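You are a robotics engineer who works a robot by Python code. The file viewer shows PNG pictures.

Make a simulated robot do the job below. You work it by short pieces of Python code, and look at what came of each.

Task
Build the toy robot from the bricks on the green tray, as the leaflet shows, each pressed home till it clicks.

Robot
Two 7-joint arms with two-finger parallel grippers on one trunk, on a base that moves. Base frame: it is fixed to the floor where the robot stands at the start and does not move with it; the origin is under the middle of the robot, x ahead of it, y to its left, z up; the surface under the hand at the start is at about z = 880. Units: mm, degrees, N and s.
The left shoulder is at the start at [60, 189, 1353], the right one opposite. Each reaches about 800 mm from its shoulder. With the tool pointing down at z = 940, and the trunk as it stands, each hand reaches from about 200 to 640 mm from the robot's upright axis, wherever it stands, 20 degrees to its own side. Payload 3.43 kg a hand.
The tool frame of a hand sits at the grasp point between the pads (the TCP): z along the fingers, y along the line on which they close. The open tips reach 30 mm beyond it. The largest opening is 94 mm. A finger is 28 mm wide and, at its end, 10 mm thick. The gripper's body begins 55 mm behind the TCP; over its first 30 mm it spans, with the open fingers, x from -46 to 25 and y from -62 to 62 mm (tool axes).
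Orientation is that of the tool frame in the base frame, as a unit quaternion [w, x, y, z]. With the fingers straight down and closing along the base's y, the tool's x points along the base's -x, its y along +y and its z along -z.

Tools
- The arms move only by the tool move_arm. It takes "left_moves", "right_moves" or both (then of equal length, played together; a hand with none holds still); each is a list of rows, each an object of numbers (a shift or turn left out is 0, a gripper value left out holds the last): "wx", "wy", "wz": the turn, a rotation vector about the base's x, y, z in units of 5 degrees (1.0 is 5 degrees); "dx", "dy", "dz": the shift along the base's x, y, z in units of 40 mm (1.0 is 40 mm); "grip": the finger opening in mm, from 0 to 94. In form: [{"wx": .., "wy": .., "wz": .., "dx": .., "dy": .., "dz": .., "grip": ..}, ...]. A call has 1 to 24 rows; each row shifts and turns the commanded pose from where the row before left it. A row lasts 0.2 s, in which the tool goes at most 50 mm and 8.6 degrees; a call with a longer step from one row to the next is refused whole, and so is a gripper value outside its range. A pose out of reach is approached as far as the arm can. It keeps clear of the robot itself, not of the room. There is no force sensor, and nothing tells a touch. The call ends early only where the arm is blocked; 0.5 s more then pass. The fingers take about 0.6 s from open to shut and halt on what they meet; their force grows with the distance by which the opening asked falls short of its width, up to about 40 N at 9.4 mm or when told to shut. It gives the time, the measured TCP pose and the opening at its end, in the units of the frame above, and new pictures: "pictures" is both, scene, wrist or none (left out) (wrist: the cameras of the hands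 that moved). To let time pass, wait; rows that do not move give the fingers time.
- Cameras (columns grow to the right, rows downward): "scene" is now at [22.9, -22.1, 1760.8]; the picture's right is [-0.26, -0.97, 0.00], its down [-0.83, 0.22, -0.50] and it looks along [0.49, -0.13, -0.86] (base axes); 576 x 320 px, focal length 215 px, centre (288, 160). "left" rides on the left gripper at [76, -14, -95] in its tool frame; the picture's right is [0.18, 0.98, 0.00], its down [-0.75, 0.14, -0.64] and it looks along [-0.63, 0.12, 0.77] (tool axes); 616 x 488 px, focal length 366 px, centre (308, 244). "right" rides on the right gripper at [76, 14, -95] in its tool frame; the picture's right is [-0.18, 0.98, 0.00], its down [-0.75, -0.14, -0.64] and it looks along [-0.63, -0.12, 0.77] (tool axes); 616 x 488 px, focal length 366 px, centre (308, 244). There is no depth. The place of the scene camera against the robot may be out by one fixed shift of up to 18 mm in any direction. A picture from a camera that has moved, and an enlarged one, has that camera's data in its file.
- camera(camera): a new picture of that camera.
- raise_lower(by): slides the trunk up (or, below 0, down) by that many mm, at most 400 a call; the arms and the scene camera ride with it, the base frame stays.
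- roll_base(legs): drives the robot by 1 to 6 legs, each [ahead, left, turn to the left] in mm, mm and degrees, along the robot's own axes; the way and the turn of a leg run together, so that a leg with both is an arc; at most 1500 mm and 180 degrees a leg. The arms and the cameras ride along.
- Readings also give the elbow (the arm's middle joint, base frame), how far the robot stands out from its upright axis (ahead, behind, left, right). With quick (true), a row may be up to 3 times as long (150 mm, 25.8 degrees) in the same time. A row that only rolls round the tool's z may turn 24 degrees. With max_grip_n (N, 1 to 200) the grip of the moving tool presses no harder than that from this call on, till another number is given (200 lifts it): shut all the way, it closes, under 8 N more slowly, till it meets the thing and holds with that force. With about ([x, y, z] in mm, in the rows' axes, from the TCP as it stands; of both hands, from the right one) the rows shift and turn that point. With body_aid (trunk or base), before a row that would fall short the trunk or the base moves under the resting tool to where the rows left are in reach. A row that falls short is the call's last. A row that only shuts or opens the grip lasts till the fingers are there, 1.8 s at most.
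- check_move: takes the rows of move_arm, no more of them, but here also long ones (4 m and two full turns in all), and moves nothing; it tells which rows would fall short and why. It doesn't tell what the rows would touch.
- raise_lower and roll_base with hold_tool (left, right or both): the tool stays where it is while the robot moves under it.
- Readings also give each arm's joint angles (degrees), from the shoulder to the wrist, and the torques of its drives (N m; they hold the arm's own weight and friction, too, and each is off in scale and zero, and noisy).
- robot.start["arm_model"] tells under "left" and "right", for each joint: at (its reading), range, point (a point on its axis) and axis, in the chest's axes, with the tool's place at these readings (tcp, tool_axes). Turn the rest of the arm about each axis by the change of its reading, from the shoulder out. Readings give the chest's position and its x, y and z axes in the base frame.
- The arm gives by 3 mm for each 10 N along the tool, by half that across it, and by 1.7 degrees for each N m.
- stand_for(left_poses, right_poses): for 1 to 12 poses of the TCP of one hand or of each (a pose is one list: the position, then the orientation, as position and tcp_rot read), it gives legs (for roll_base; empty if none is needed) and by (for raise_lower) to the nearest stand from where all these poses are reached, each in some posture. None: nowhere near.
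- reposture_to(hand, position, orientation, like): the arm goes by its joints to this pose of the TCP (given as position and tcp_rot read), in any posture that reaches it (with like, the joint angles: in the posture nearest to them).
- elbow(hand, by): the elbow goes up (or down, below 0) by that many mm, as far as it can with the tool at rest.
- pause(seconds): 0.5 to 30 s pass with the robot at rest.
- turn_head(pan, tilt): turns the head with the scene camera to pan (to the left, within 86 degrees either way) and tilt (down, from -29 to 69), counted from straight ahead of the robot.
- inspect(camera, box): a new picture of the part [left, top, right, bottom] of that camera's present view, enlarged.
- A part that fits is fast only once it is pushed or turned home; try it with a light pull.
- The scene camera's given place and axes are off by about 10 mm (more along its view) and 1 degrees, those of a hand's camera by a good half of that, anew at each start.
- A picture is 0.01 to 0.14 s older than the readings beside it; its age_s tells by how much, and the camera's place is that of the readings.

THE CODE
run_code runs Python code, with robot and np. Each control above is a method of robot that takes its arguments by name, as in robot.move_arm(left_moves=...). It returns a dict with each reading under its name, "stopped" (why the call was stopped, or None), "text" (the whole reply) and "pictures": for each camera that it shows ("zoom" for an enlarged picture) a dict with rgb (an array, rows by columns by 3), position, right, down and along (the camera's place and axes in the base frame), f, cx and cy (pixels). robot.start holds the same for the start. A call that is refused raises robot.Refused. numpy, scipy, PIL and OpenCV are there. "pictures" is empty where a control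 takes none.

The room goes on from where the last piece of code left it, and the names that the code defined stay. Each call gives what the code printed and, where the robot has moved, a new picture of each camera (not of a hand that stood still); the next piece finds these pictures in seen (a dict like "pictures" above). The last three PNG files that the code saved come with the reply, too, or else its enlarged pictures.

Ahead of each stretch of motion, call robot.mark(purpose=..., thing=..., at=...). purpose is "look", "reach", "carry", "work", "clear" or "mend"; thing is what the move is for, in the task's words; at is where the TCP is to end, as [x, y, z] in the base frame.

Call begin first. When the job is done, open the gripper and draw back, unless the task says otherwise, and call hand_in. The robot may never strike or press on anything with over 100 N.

Request:
begin()

```text
The code runs in /workdir/runs/start0.
time: 0.0
left_position: [406.9, 277.0, 1201.8]
left_tcp_rot: [-0.002, 0.001, 1.0, 0.0]
left_width: 93.8
left_joint angles: [14.3, 19.8, 16.2, 109.4, 0.0, 34.6, -14.3]
left_joint torques: [-0.03, -8.62, -8.1, -3.2, -0.06, -0.03, 0.0]
left_elbow: [228.9, 230.7, 1613.5]
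right_position: [278.4, -388.4, 1206.5]
right_tcp_rot: [0.0, 0.0, 1.0, 0.001]
right_width: 93.8
right_joint angles: [42.4, 8.3, 21.3, 121.1, 0.0, 29.3, -42.4]
right_joint torques: [0.21, -6.11, -5.47, -2.4, -0.09, -0.05, -0.06]
right_elbow: [156.4, -277.0, 1633.2]
trunk travel left (down, up): [-925.0, 65.0]
robot x, y, heading: [-0.5, 0.3, -0.1]
stands out: [458.0, 230.0, 339.0, 450.0]
chest position: [1.6, -0.1, 1353.2]
chest axes: [[1.0, 0.0, -0.0011], [0.0, 1.0, 0.0003], [0.0011, -0.0003, 1.0]]
head pan, tilt: [-15.0, 59.7]
at 0 s; pictures: scene, right, left
```

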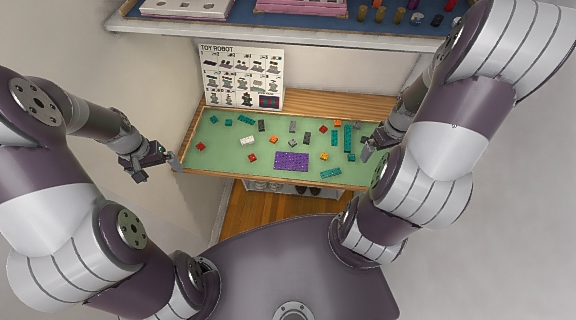

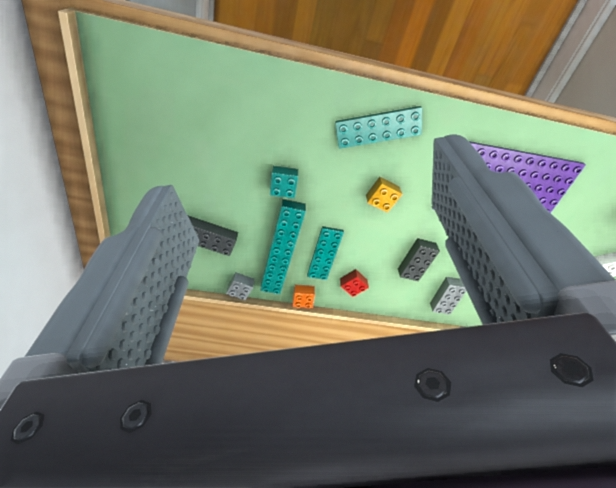

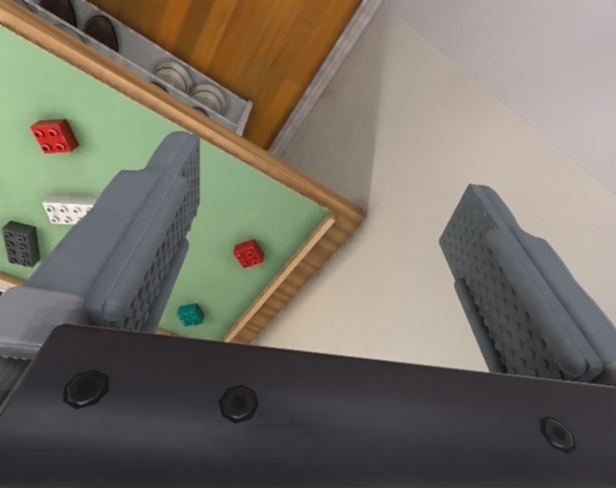

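```python
import numpy as np, cv2
from PIL import Image
print(robot.start.keys())
print(robot.start['arm_model'])
for k,v in robot.start['pictures'].items():
    print(k,{a:b for a,b in v.items() if a!='rgb'})
r=robot.inspect(camera='scene',box=[192,38,292,116])
print(r['text'])
z1=r['pictures']['zoom']
print({a:b for a,b in z1.items() if a!='rgb'}, z1['rgb'].shape)
r=robot.inspect(camera='scene',box=[175,95,390,200])
z2=r['pictures']['zoom']
```

```text
dict_keys(['stopped', 'text', 'time', 'left_position', 'left_tcp_rot', 'left_width', 'left_joint angles', 'left_joint torques', 'left_elbow', 'right_position', 'right_tcp_rot', 'right_width', 'right_joint angles', 'right_joint torques', 'right_elbow', 'trunk travel left (down, up)', 'robot x, y, heading', 'stands out', 'chest position', 'chest axes', 'head pan, tilt', 'pictures', 'arm_model'])
{'left': {'at': [14.32, 19.85, 16.18, 109.42, 0.0, 34.56, -14.32], 'range': [[-129.0, 129.0], [-18.0, 155.0], [-26.0, 95.0], [2.0, 147.0], [-164.0, 164.0], [-115.0, 55.0], [-172.0, 172.0]], 'point': [[58.6, 189.2, -99.6], [58.5, 189.2, 0.4], [110.6, 202.6, 149.8], [228.1, 232.7, 257.9], [303.4, 251.9, 206.4], [404.6, 277.6, 55.0], [404.7, 277.6, -15.0]], 'axis': [[-0.0011, 0.0003, 1.0], [-0.2474, 0.9689, -0.0006], [-0.2474, 0.9689, -0.0006], [-0.2474, 0.9689, -0.0006], [-0.5504, -0.1401, 0.8231], [-0.2474, 0.9689, -0.0005], [-0.001, 0.0003, 1.0]], 'slides': [False, False, False, False, False, False, False], 'tcp': [404.8, 277.6, -150.0], 'tool_axes': [[-1.0, 0.0, -0.001], [0.0, 1.0, -0.0003], [0.001, -0.0003, -1.0]]}, 'right': {'at': [42.45, 8.28, 21.29, 121.11, -0.01, 29.32, -42.44], 'range': [[-129.0, 129.0], [-18.0, 155.0], [-26.0, 95.0], [2.0, 147.0], [-164.0, 164.0], [-115.0, 55.0], [-172.0, 172.0]], 'point': [[58.6, -188.5,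 -99.5], [58.5, -188.4, 0.5], [75.2, -203.8, 157.7], [155.1, -277.0, 278.7], [208.8, -326.0, 220.3], [275.4, -386.9, 60.0], [275.5, -386.9, -10.0]], 'axis': [[0.0011, -0.0003, -1.0], [0.6749, 0.7379, 0.0005], [0.6749, 0.7379, 0.0005], [0.6749, 0.7379, 0.0005], [0.3623, -0.3307, -0.8714], [0.6748, 0.738, 0.0004], [0.001, -0.0003, -1.0]], 'slides': [False, False, False, False, False, False, False], 'tcp': [275.6, -386.9, -145.0], 'tool_axes': [[-1.0, -0.0001, -0.001], [-0.0001, 1.0, -0.0003], [0.001, -0.0003, -1.0]]}}
scene {'position': array([  22.9,  -22.1, 1760.8]), 'right': array([-0.258 , -0.9661,  0.    ]), 'down': array([-0.8345,  0.2228, -0.5039]), 'along': array([ 0.4868, -0.13  , -0.8638]), 'f': 215.3, 'cx': 288.0, 'cy': 160.0, 'age_s': 0.045}
right {'position': array([ 201. , -374.9, 1302. ]), 'right': array([1.837e-01, 9.830e-01, 6.000e-04]), 'down': array([ 0.7535, -0.1412,  0.6421]), 'along': array([ 0.6313, -0.1174, -0.7666]), 'f': 366.1, 'cx': 308.0, 'cy': 244.0, 'age_s': 0.045}
left {'position': array([ 331.2,  263.1, 1296.8]), 'right': array([-1.850e-01,  9.827e-01,  8.000e-04]), 'down': array([0.7539, 0.1413, 0.6416]), 'along': array([ 0.6305,  0.1193, -0.7671]), 'f': 366.1, 'cx': 308.0, 'cy': 244.0, 'age_s': 0.024}
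4.10 times; it has an f, cx and cy of its own
{'position': array([  22.9,  -22.1, 1760.8]), 'right': array([-0.258 , -0.9661,  0.    ]), 'down': array([-0.8345,  0.2228, -0.5039]), 'along': array([ 0.4868, -0.13  , -0.8638]), 'f': 883.3, 'cx': 476.7, 'cy': 500.5, 'age_s': 0.045} (320, 576, 3)
at 0 s; pictures: 002_zoom.png, 003_zoom.png
```

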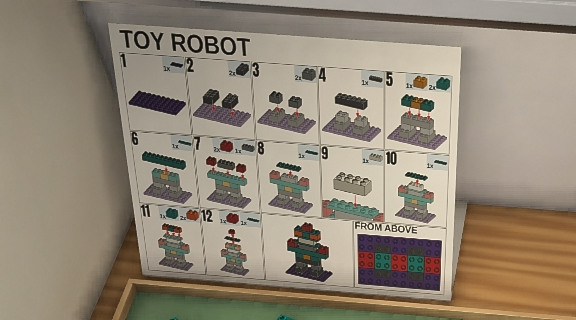

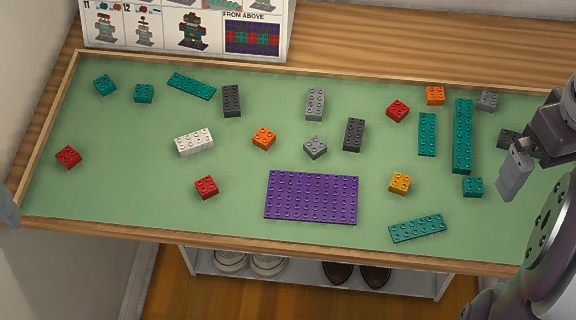

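```python
def zoom(cam,box):
    r=robot.inspect(camera=cam,box=box)
    return r['pictures']['zoom']
def save(img,name,s=1):
    if s!=1: img=cv2.resize(img,None,fx=s,fy=s,interpolation=cv2.INTER_CUBIC)
    Image.fromarray(img).save(name)
a=zoom('scene',[198,48,246,75]); save(a['rgb'],'a.png',2)
b=zoom('scene',[238,50,286,77]); save(b['rgb'],'b.png',2)
c=zoom('scene',[200,68,248,95]); save(c['rgb'],'c.png',2)
print(a['f'])
```

```text
2551.7
at 0 s; pictures: a.png, b.png, c.png
```

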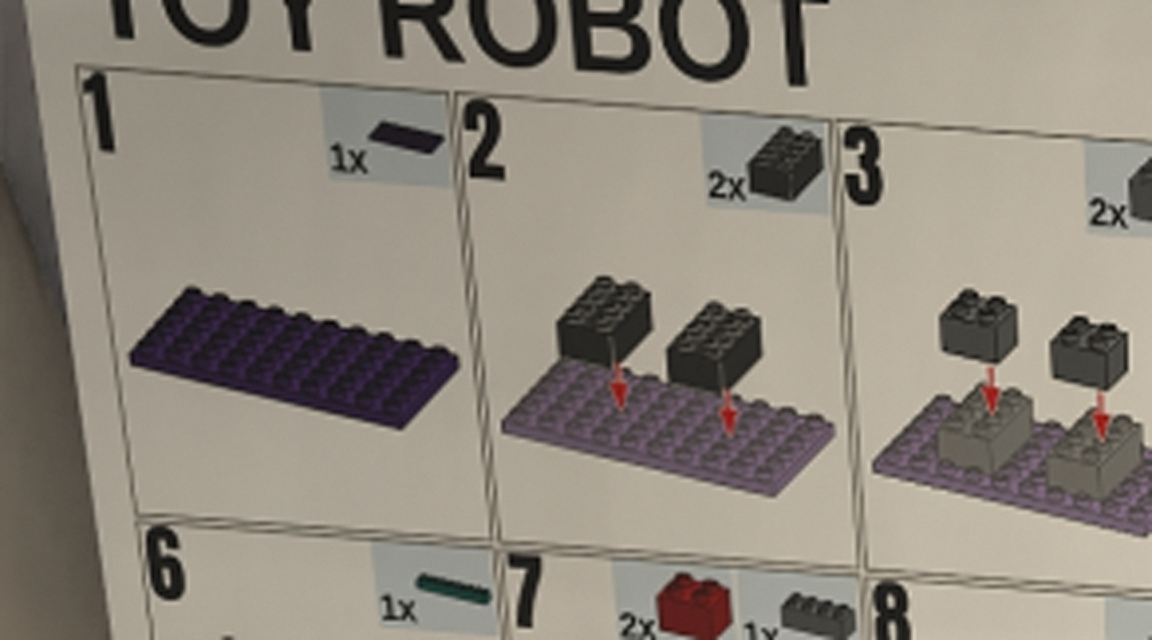

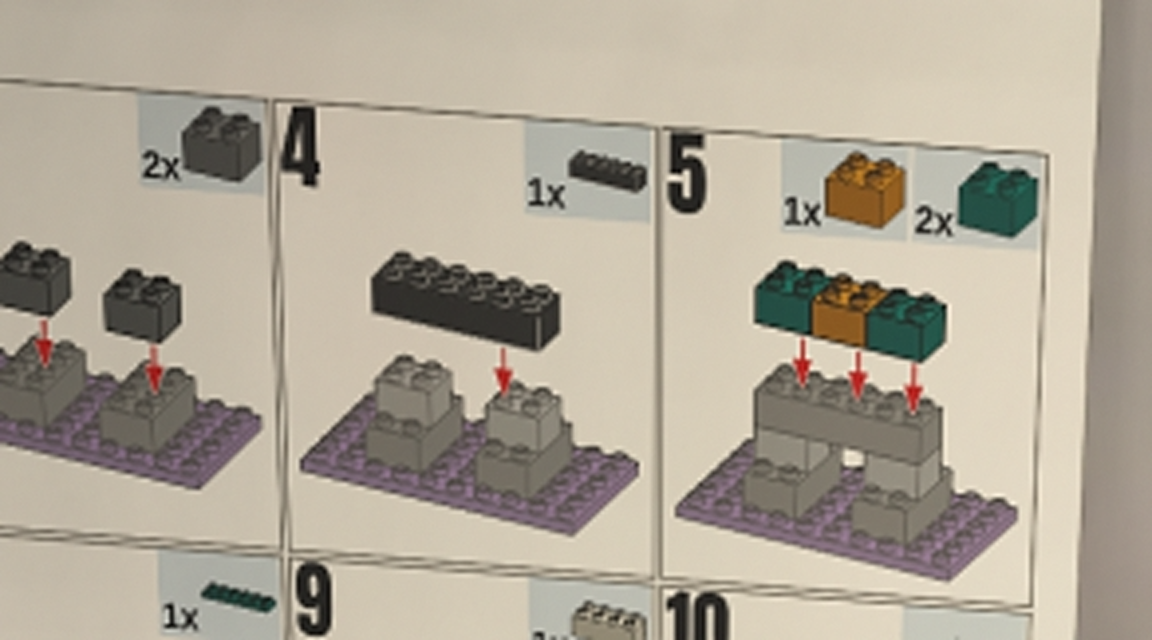

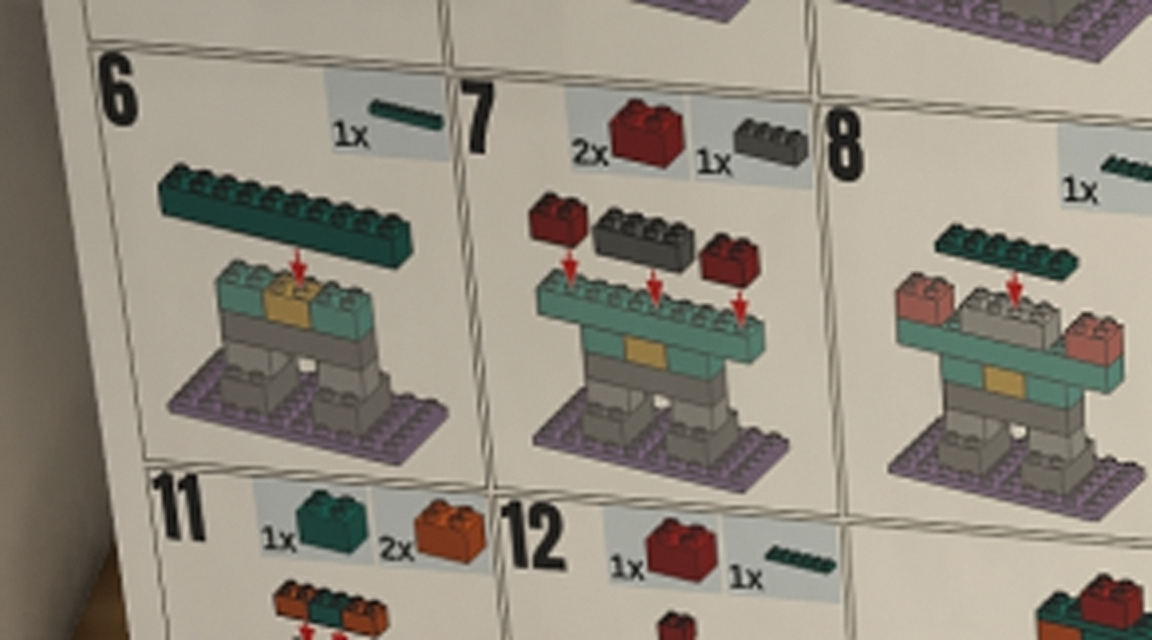

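```python
a=zoom('scene',[238,70,286,97]); save(a['rgb'],'a.png',2)
b=zoom('scene',[202,85,250,112]); save(b['rgb'],'b.png',2)
c=zoom('scene',[238,87,286,114]); save(c['rgb'],'c.png',2)
```

```text
at 0 s; pictures: a.png, b.png, c.png
```

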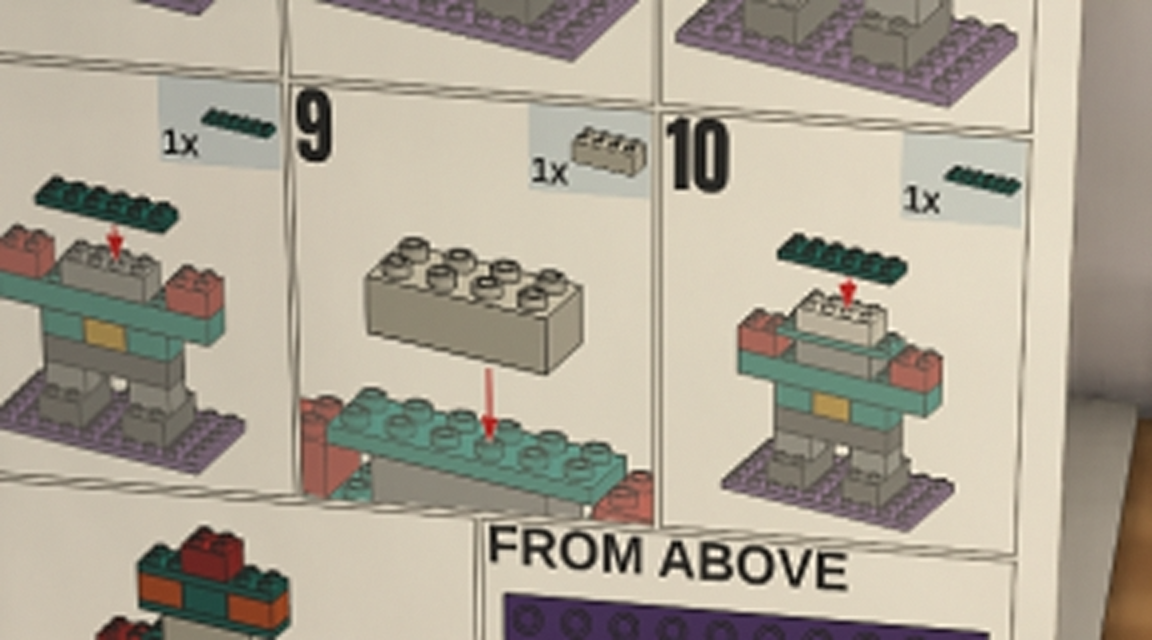

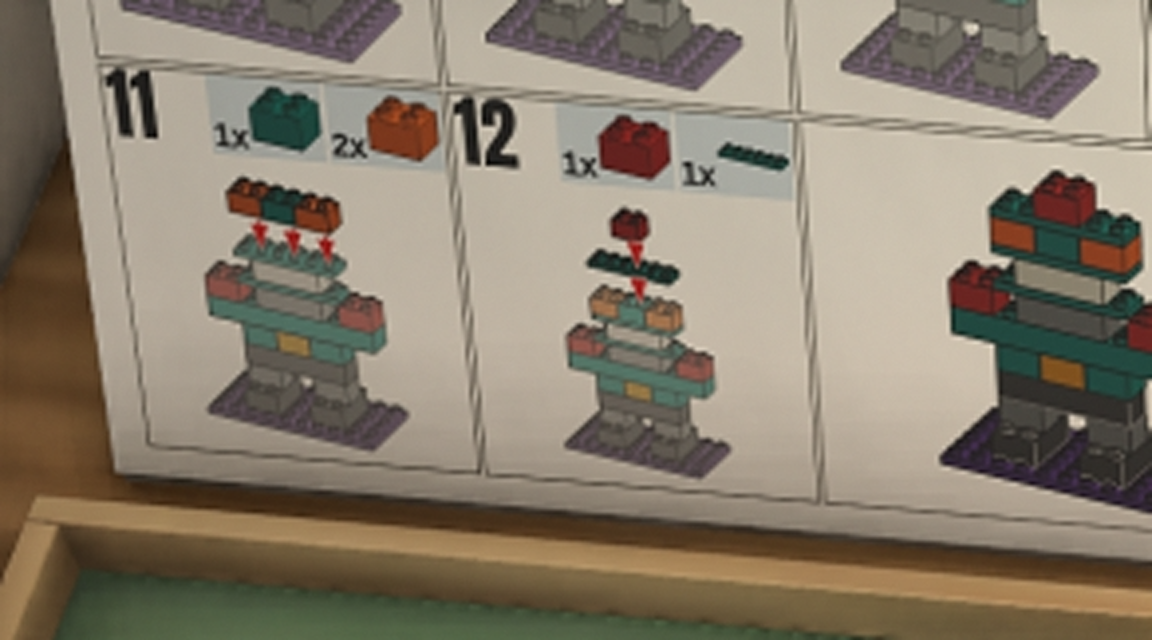

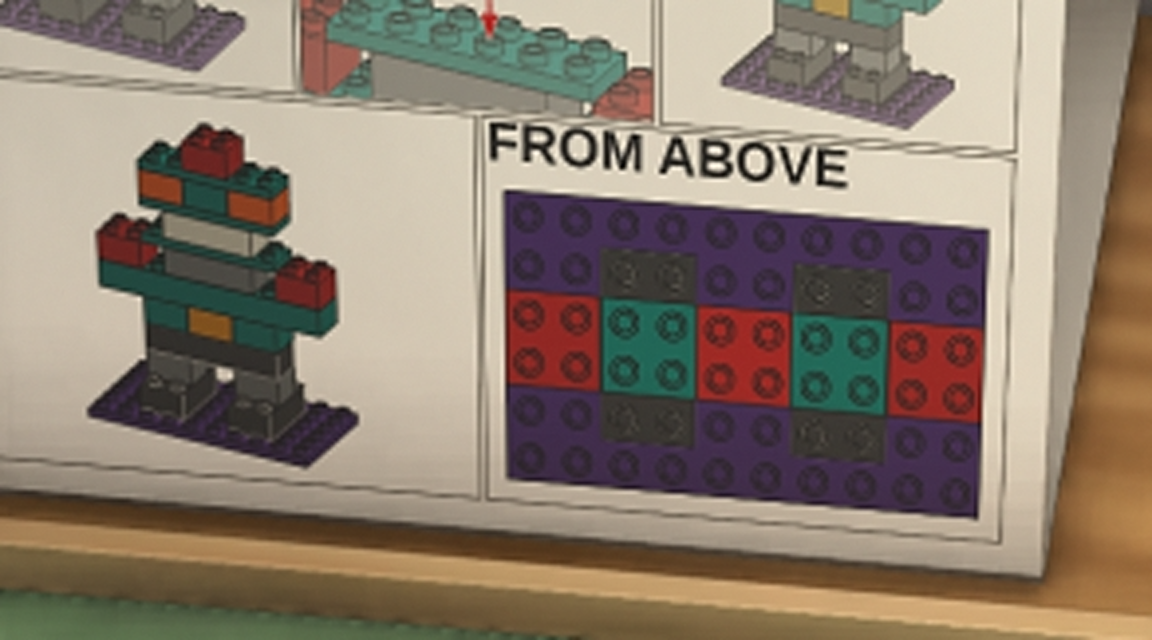

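```python
S0=robot.start['pictures']
def ray(p,u,v):
    d=p['along']+p['right']*(u-p['cx'])/p['f']+p['down']*(v-p['cy'])/p['f']
    return d/np.linalg.norm(d)
def onz(p,u,v,z):
    d=ray(p,u,v); return p['position']+d*(z-p['position'][2])/d[2]
def proj(p,X):
    X=np.asarray(X,float)-p['position']
    zz=X@p['along']
    return np.stack([p['cx']+p['f']*(X@p['right'])/zz, p['cy']+p['f']*(X@p['down'])/zz],-1)
za=zoom('scene',[180,108,276,161]); save(za['rgb'],'a.png',2)
zb=zoom('scene',[245,125,341,178]); save(zb['rgb'],'b.png',2)
zc=zoom('scene',[290,115,386,185]); save(zc['rgb'],'c.png',2)
for z in (za,zb,zc): print(z['f'],z['cx'],z['cy'])
```

```text
1291.8 648.0 313.0
1291.8 258.0 211.0
984.2 59.4 205.7
at 0 s; pictures: a.png, b.png, c.png
```

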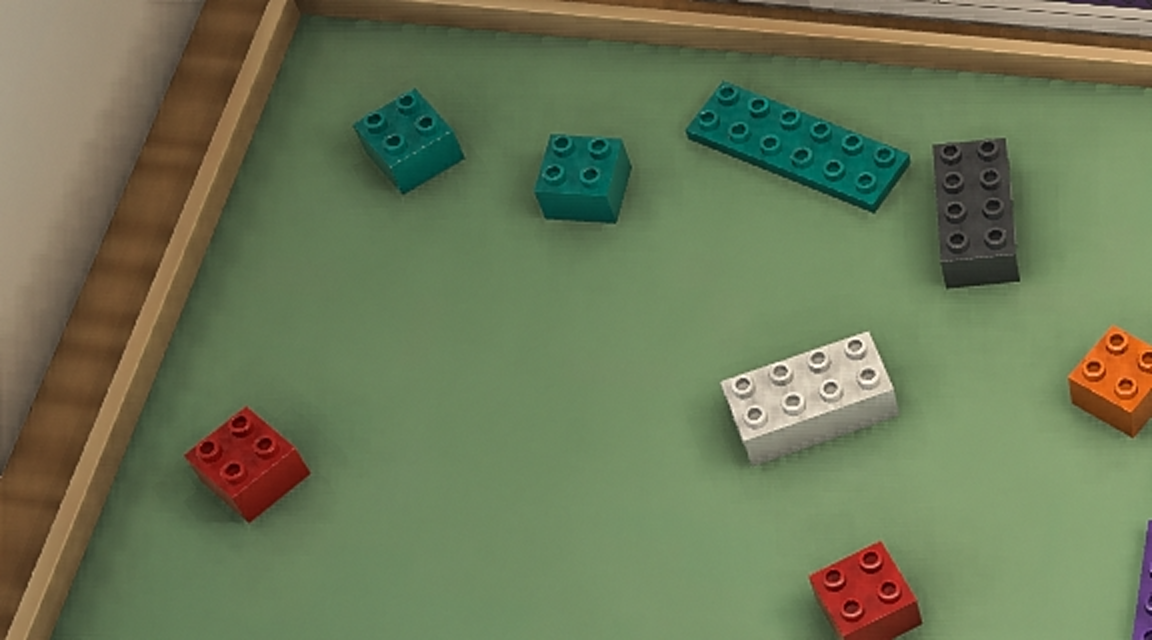

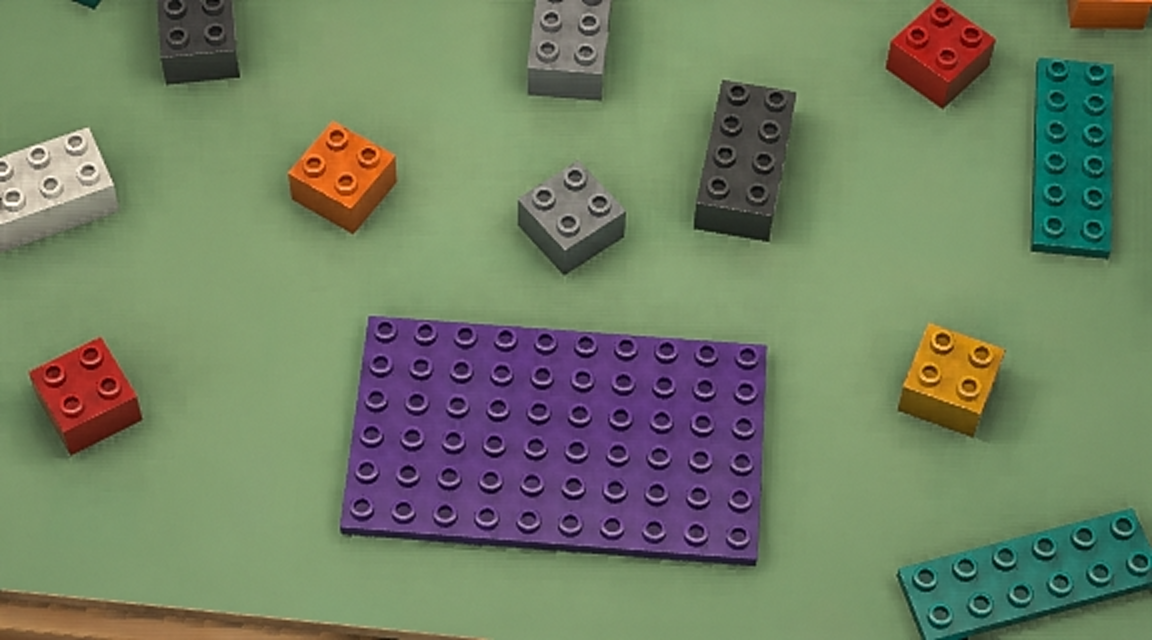

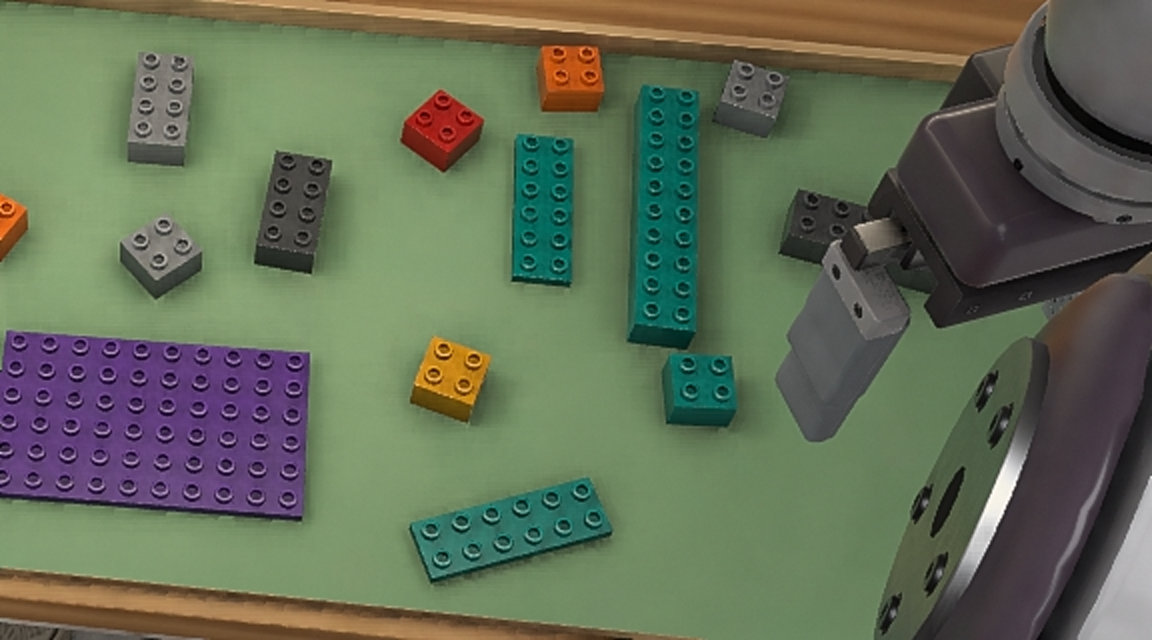

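```python
def P2(z,u,v,h): return onz(z,(u+.5)/2-.5,(v+.5)/2-.5,h)
c4=[P2(zb,*q,890) for q in [(385,329),(747,355),(738,536),(362,508)]]
for c in c4: print(c.round(1))
print(np.linalg.norm(c4[1]-c4[0])/9,np.linalg.norm(c4[2]-c4[3])/9,np.linalg.norm(c4[3]-c4[0])/5,np.linalg.norm(c4[2]-c4[1])/5)
d=c4[1]-c4[0]; print(np.degrees(np.arctan2(d[1],d[0])))
sc=S0['scene']
for q in [(204,108),(183,169),(375,187),(378,123),(199,43),(285,48),(204,105),(283,110),(105,27),(465,50)]:
    print(q,onz(sc,*q,890).round(0))
ra=zoom('right',[150,80,450,330]); save(ra['rgb'],'a.png',2)
rb=zoom('right',[330,80,616,330]); save(rb['rgb'],'b.png',2)
la=zoom('left',[0,100,300,340]); save(la['rgb'],'c.png',2)
```

```text
[ 568.9 -113.6  890. ]
[ 520.  -249.4  890. ]
[ 443.6 -221.7  890. ]
[492.3 -86.2 890. ]
16.028703267432018 15.990575082752976 16.262781595416307 16.25153028837007
-109.79681728250587
(204, 108) [949. 205. 890.]
(183, 169) [591. 323. 890.]
(375, 187) [ 284. -485.  890.]
(378, 123) [ 608. -663.  890.]
(199, 43) [1568.  197.  890.]
(285, 48) [1361. -359.  890.]
(204, 105) [971. 203. 890.]
(283, 110) [ 824. -208.  890.]
(105, 27) [1948.  850.  890.]
(465, 50) [ 1030. -1513.   890.]
at 0 s; pictures: a.png, b.png, c.png
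```

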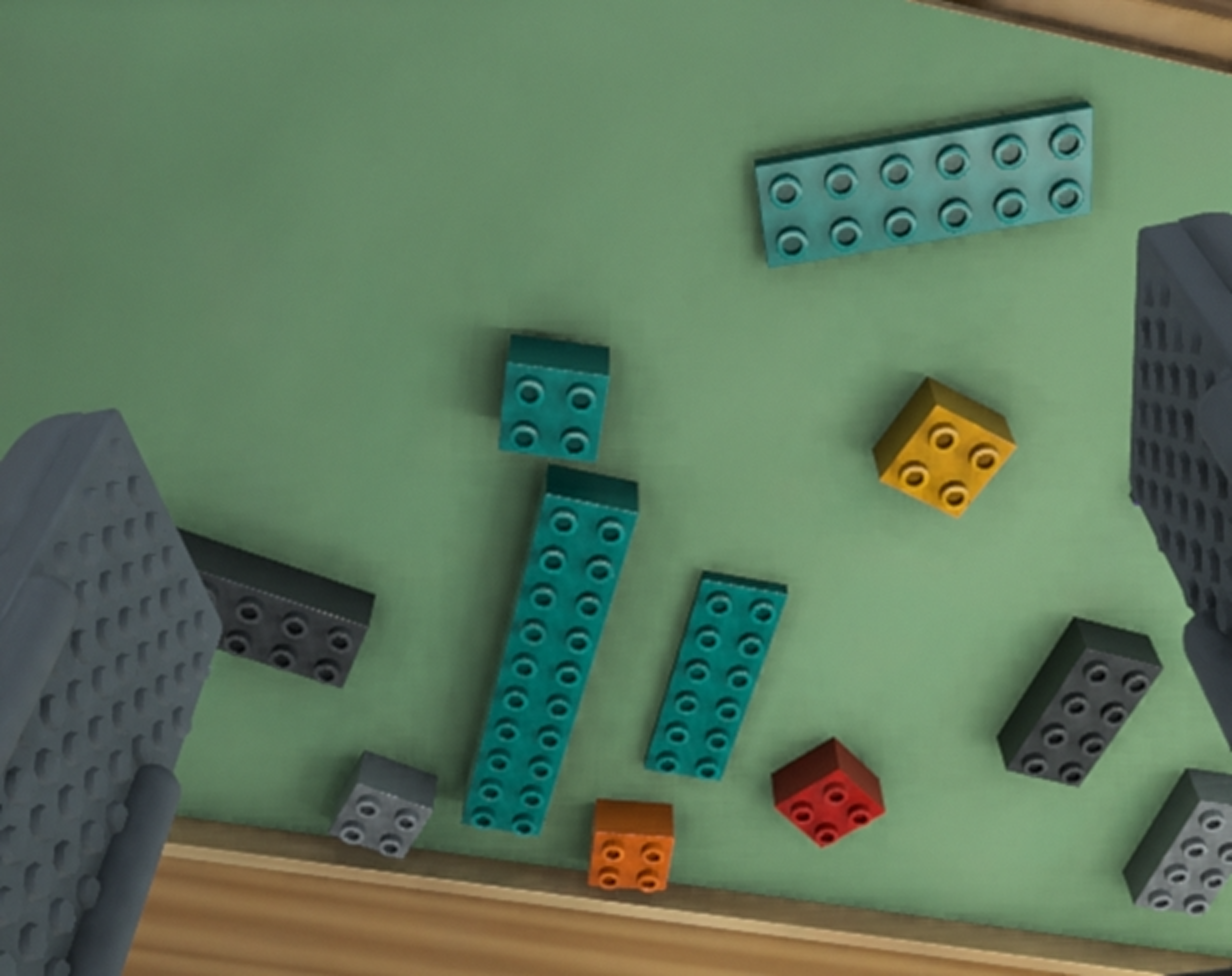

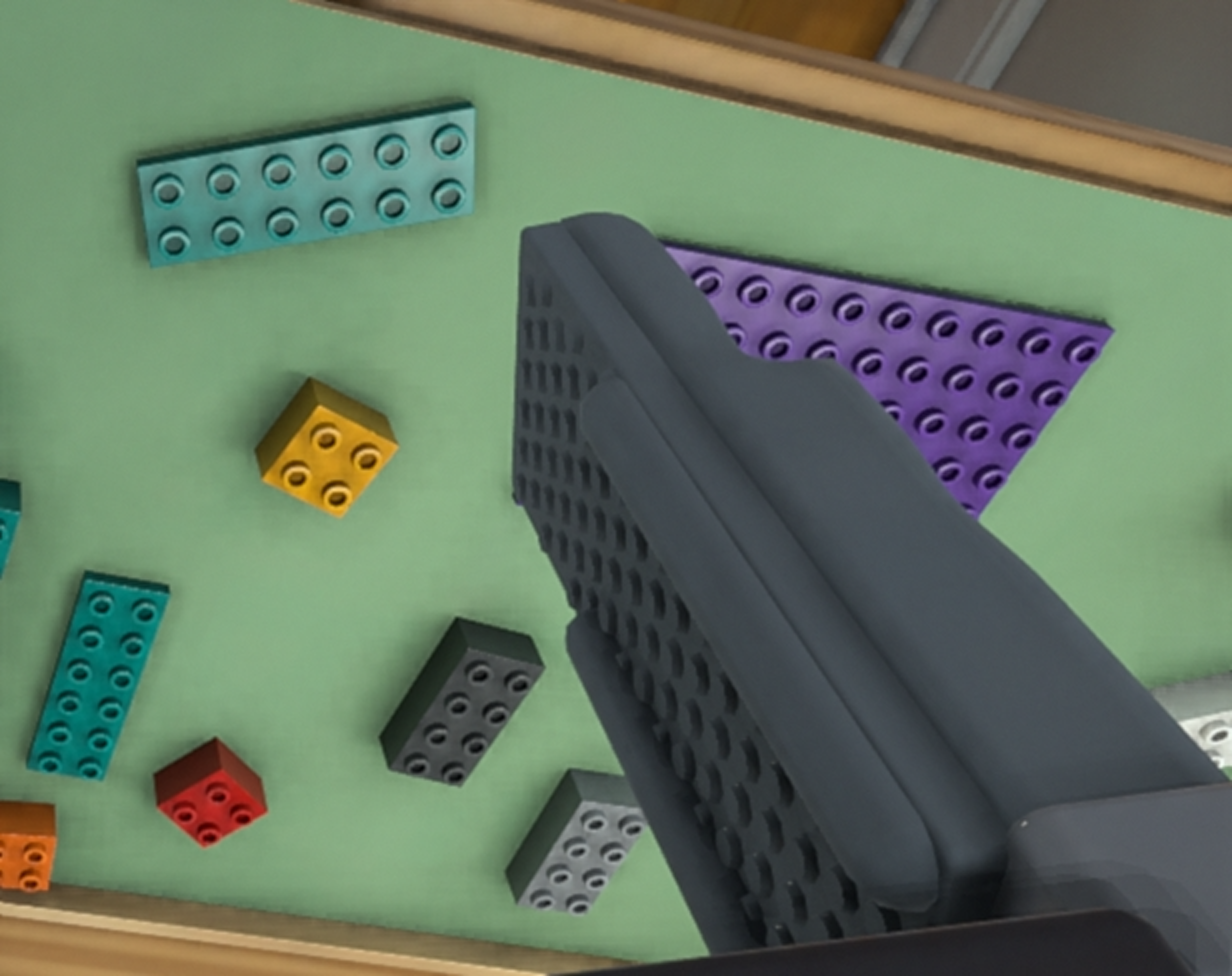

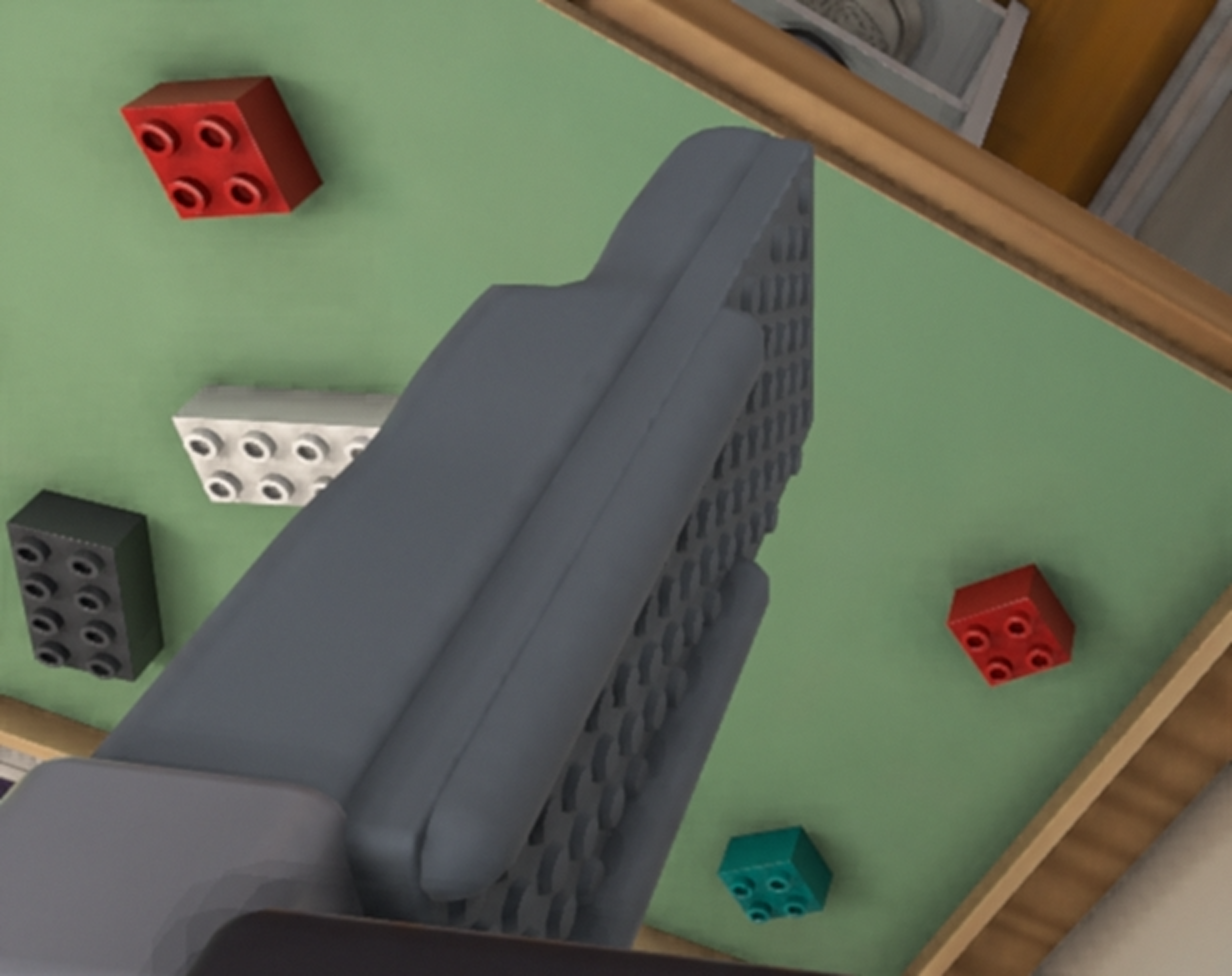

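```python
import pickle,time
def tiles(cam,box,s=6):
    # mosaic of sharp enlargements, as one picture
    W,H=(576,320) if cam=='scene' else (616,488)
    l,t,r,b=box
    out=None
    tw,th=W/s,H/s
    nx=int(np.ceil((r-l)/(tw-4))); ny=int(np.ceil((b-t)/(th-4)))
    res=[]
    for j in range(ny):
        for i in range(nx):
            x0=min(l+i*(tw-4),W-tw); y0=min(t+j*(th-4),H-th)
            res.append(zoom(cam,[float(x0),float(y0),float(x0+tw),float(y0+th)]))
    return res
t0=time.time()
z=zoom('right',[330,90,432,171]); print(time.time()-t0,{a:b for a,b in z.items() if a!='rgb'}); save(z['rgb'],'a.png',2)
z=zoom('right',[330.5,160.25,433.2,241.6]); print({a:b for a,b in z.items() if a!='rgb'}); save(z['rgb'],'b.png',2)
z=zoom('left',[10,95,112,176]); save(z['rgb'],'c.png',2)
```

```text
0.9687812328338623 {'position': array([ 201. , -374.9, 1302. ]), 'right': array([1.837e-01, 9.830e-01, 6.000e-04]), 'down': array([ 0.7535, -0.1412,  0.6421]), 'along': array([ 0.6313, -0.1174, -0.7666]), 'f': 2205.6, 'cx': -131.8, 'cy': 927.8, 'age_s': 0.045}
{'position': array([ 201. , -374.9, 1302. ]), 'right': array([1.837e-01, 9.830e-01, 6.000e-04]), 'down': array([ 0.7535, -0.1412,  0.6421]), 'along': array([ 0.6313, -0.1174, -0.7666]), 'f': 2194.8, 'cx': -134.7, 'cy': 502.4, 'age_s': 0.045}
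at 0 s; pictures: a.png, b.png, c.png
```

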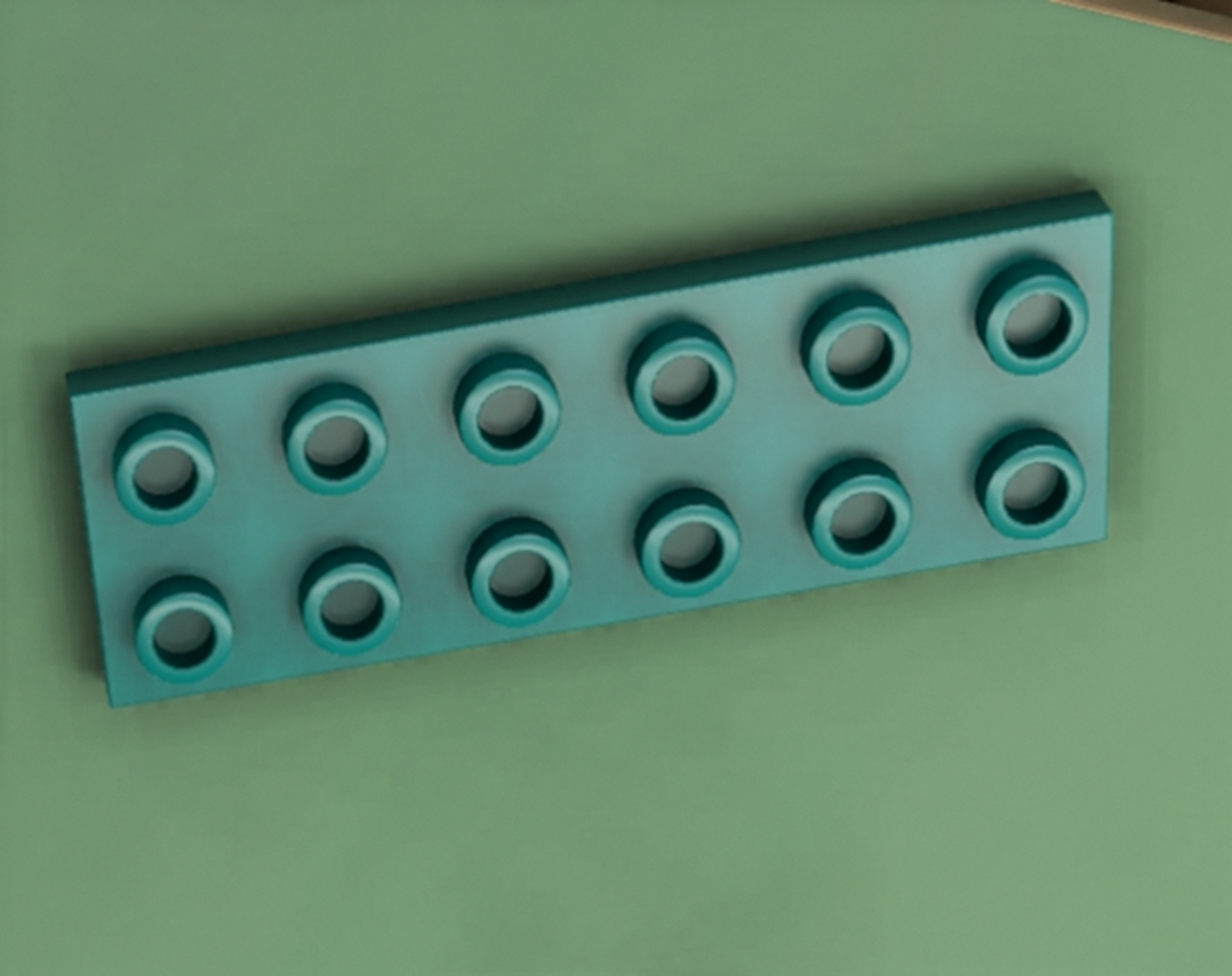

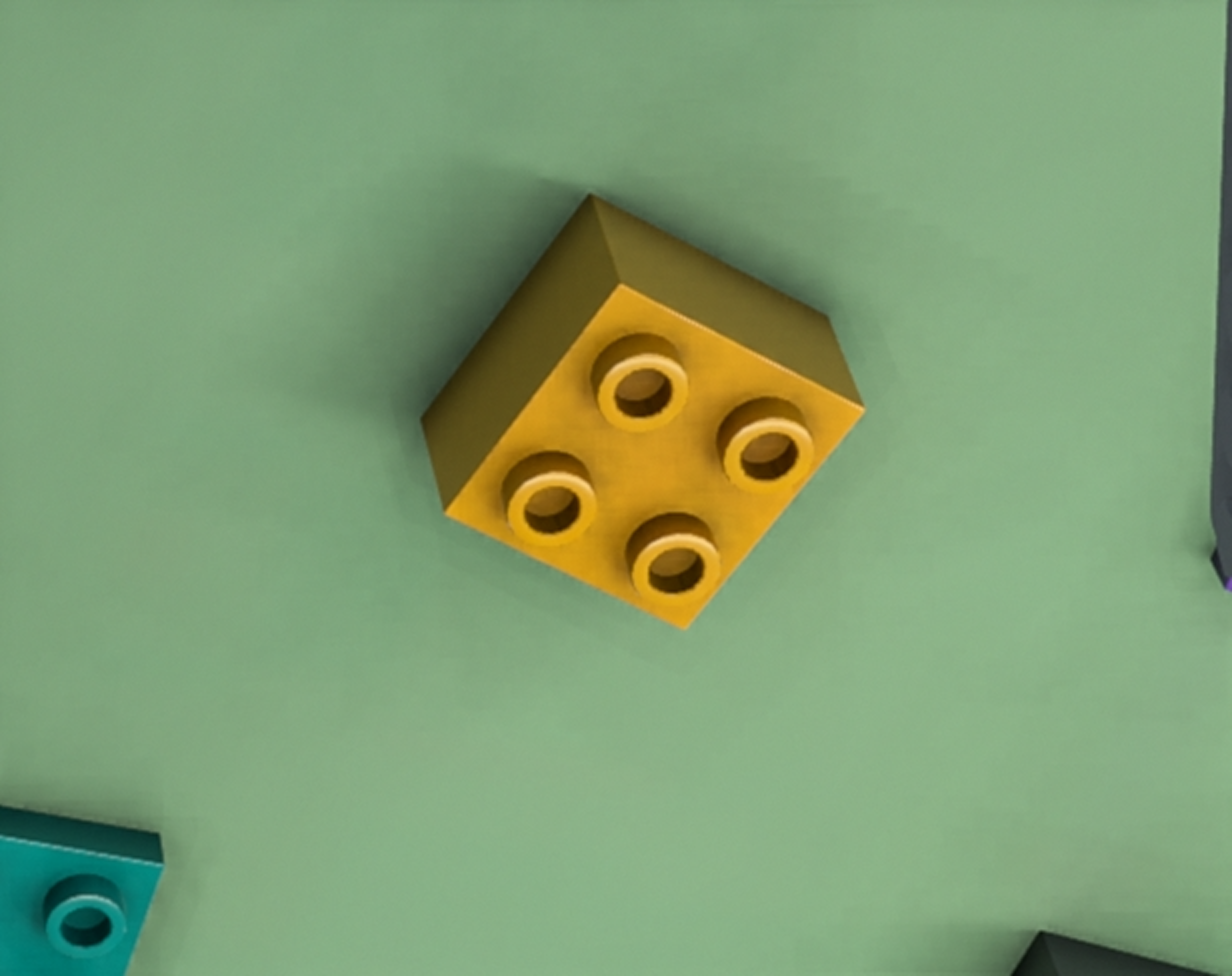

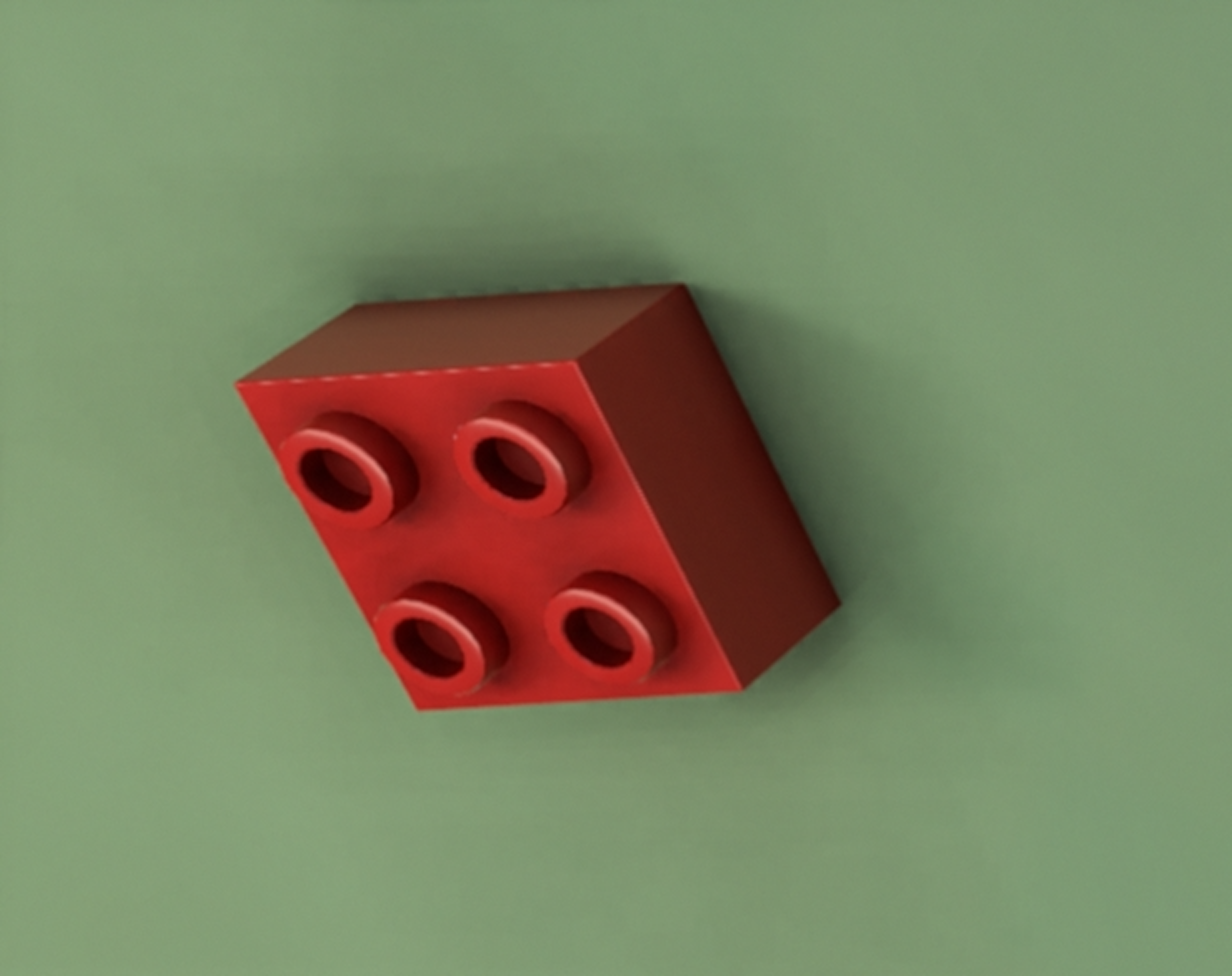

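```python
lib = r'''
import numpy as np, cv2, time, pickle
from PIL import Image
from scipy.spatial.transform import Rotation as Rot
from scipy.optimize import least_squares
from scipy.ndimage import map_coordinates, gaussian_filter
def Rz(a):
    c,s=np.cos(a),np.sin(a); return np.array([[c,-s,0],[s,c,0],[0,0,1.]])
def rv(v): return Rot.from_rotvec(np.asarray(v,float)).as_matrix()
def q2R(q): return Rot.from_quat([q[1],q[2],q[3],q[0]]).as_matrix()
def R2q(R):
    q=Rot.from_matrix(R).as_quat(); return [q[3],q[0],q[1],q[2]]
def camR(p):
    M=np.stack([p['right'],p['down'],p['along']],1); U,_,V=np.linalg.svd(M); return U@V
def camT(p,cal):
    R=camR(p); return p['position']+R@cal[:3], R@rv(cal[3:6])
def prj(C,R,im,X):
    Y=(np.asarray(X,float)-C)@R
    return np.stack([im['cx']+im['f']*Y[...,0]/Y[...,2]-.5, im['cy']+im['f']*Y[...,1]/Y[...,2]-.5],-1)
def backz(C,R,im,u,v,z):
    d=R@np.array([(u+.5-im['cx'])/im['f'],(v+.5-im['cy'])/im['f'],1]); return C+d*(z-C[2])/d[2]
def poseT(ps):
    # x,y,z,yaw,rx,ry
    return np.array(ps[:3],float), rv([ps[4],ps[5],0])@Rz(ps[3])
'''
open('/workdir/lib0.py','w').write(lib); exec(lib)
t0=time.time()
T_sc=tiles('scene',[185,108,380,190])
T_r=tiles('right',[185,95,600,320],s=4)
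T_l=[zoom('left',b) for b in ([10,95,112,176],[0,185,110,275],[195,215,297,296],[140,275,242,356])]
print(len(T_sc),len(T_r),time.time()-t0)
# top-down view from the scene camera
def ortho(ims,cal,z,x0,x1,y0,y1,res=0.7):
    xs=np.arange(x1,x0,-res); ys=np.arange(y1,y0,-res)
    X,Y=np.meshgrid(xs,ys,indexing='ij')
    P=np.stack([X,Y,np.full_like(X,z)],-1)
    out=np.zeros(X.shape+(3,),np.uint8)
    for im in ims:
        C,R=camT(im,cal); uv=prj(C,R,im,P).astype(np.float32)
        h,w=im['rgb'].shape[:2]
        ok=(uv[...,0]>=0)&(uv[...,0]<=w-1)&(uv[...,1]>=0)&(uv[...,1]<=h-1)
        o=cv2.remap(im['rgb'],uv[...,0],uv[...,1],cv2.INTER_CUBIC); out[ok]=o[ok]
    return out
o=ortho(T_sc,np.zeros(6),903,300,950,-650,330,0.7)
for x in range(300,951,50):
    v=int((950-x)/.7); cv2.line(o,(0,v),(15,v),(255,255,0),1); cv2.putText(o,str(x),(16,v+4),0,.4,(255,255,0),1)
for y in range(-650,331,50):
    u=int((330-y)/.7); cv2.line(o,(u,0),(u,15),(255,255,0),1); cv2.putText(o,str(y),(u-12,28),0,.4,(255,255,0),1)
save(o,'a.png'); print(o.shape)
```

```text
6 6 10.851786375045776
(929, 1400, 3)
at 0 s; pictures: a.png
```

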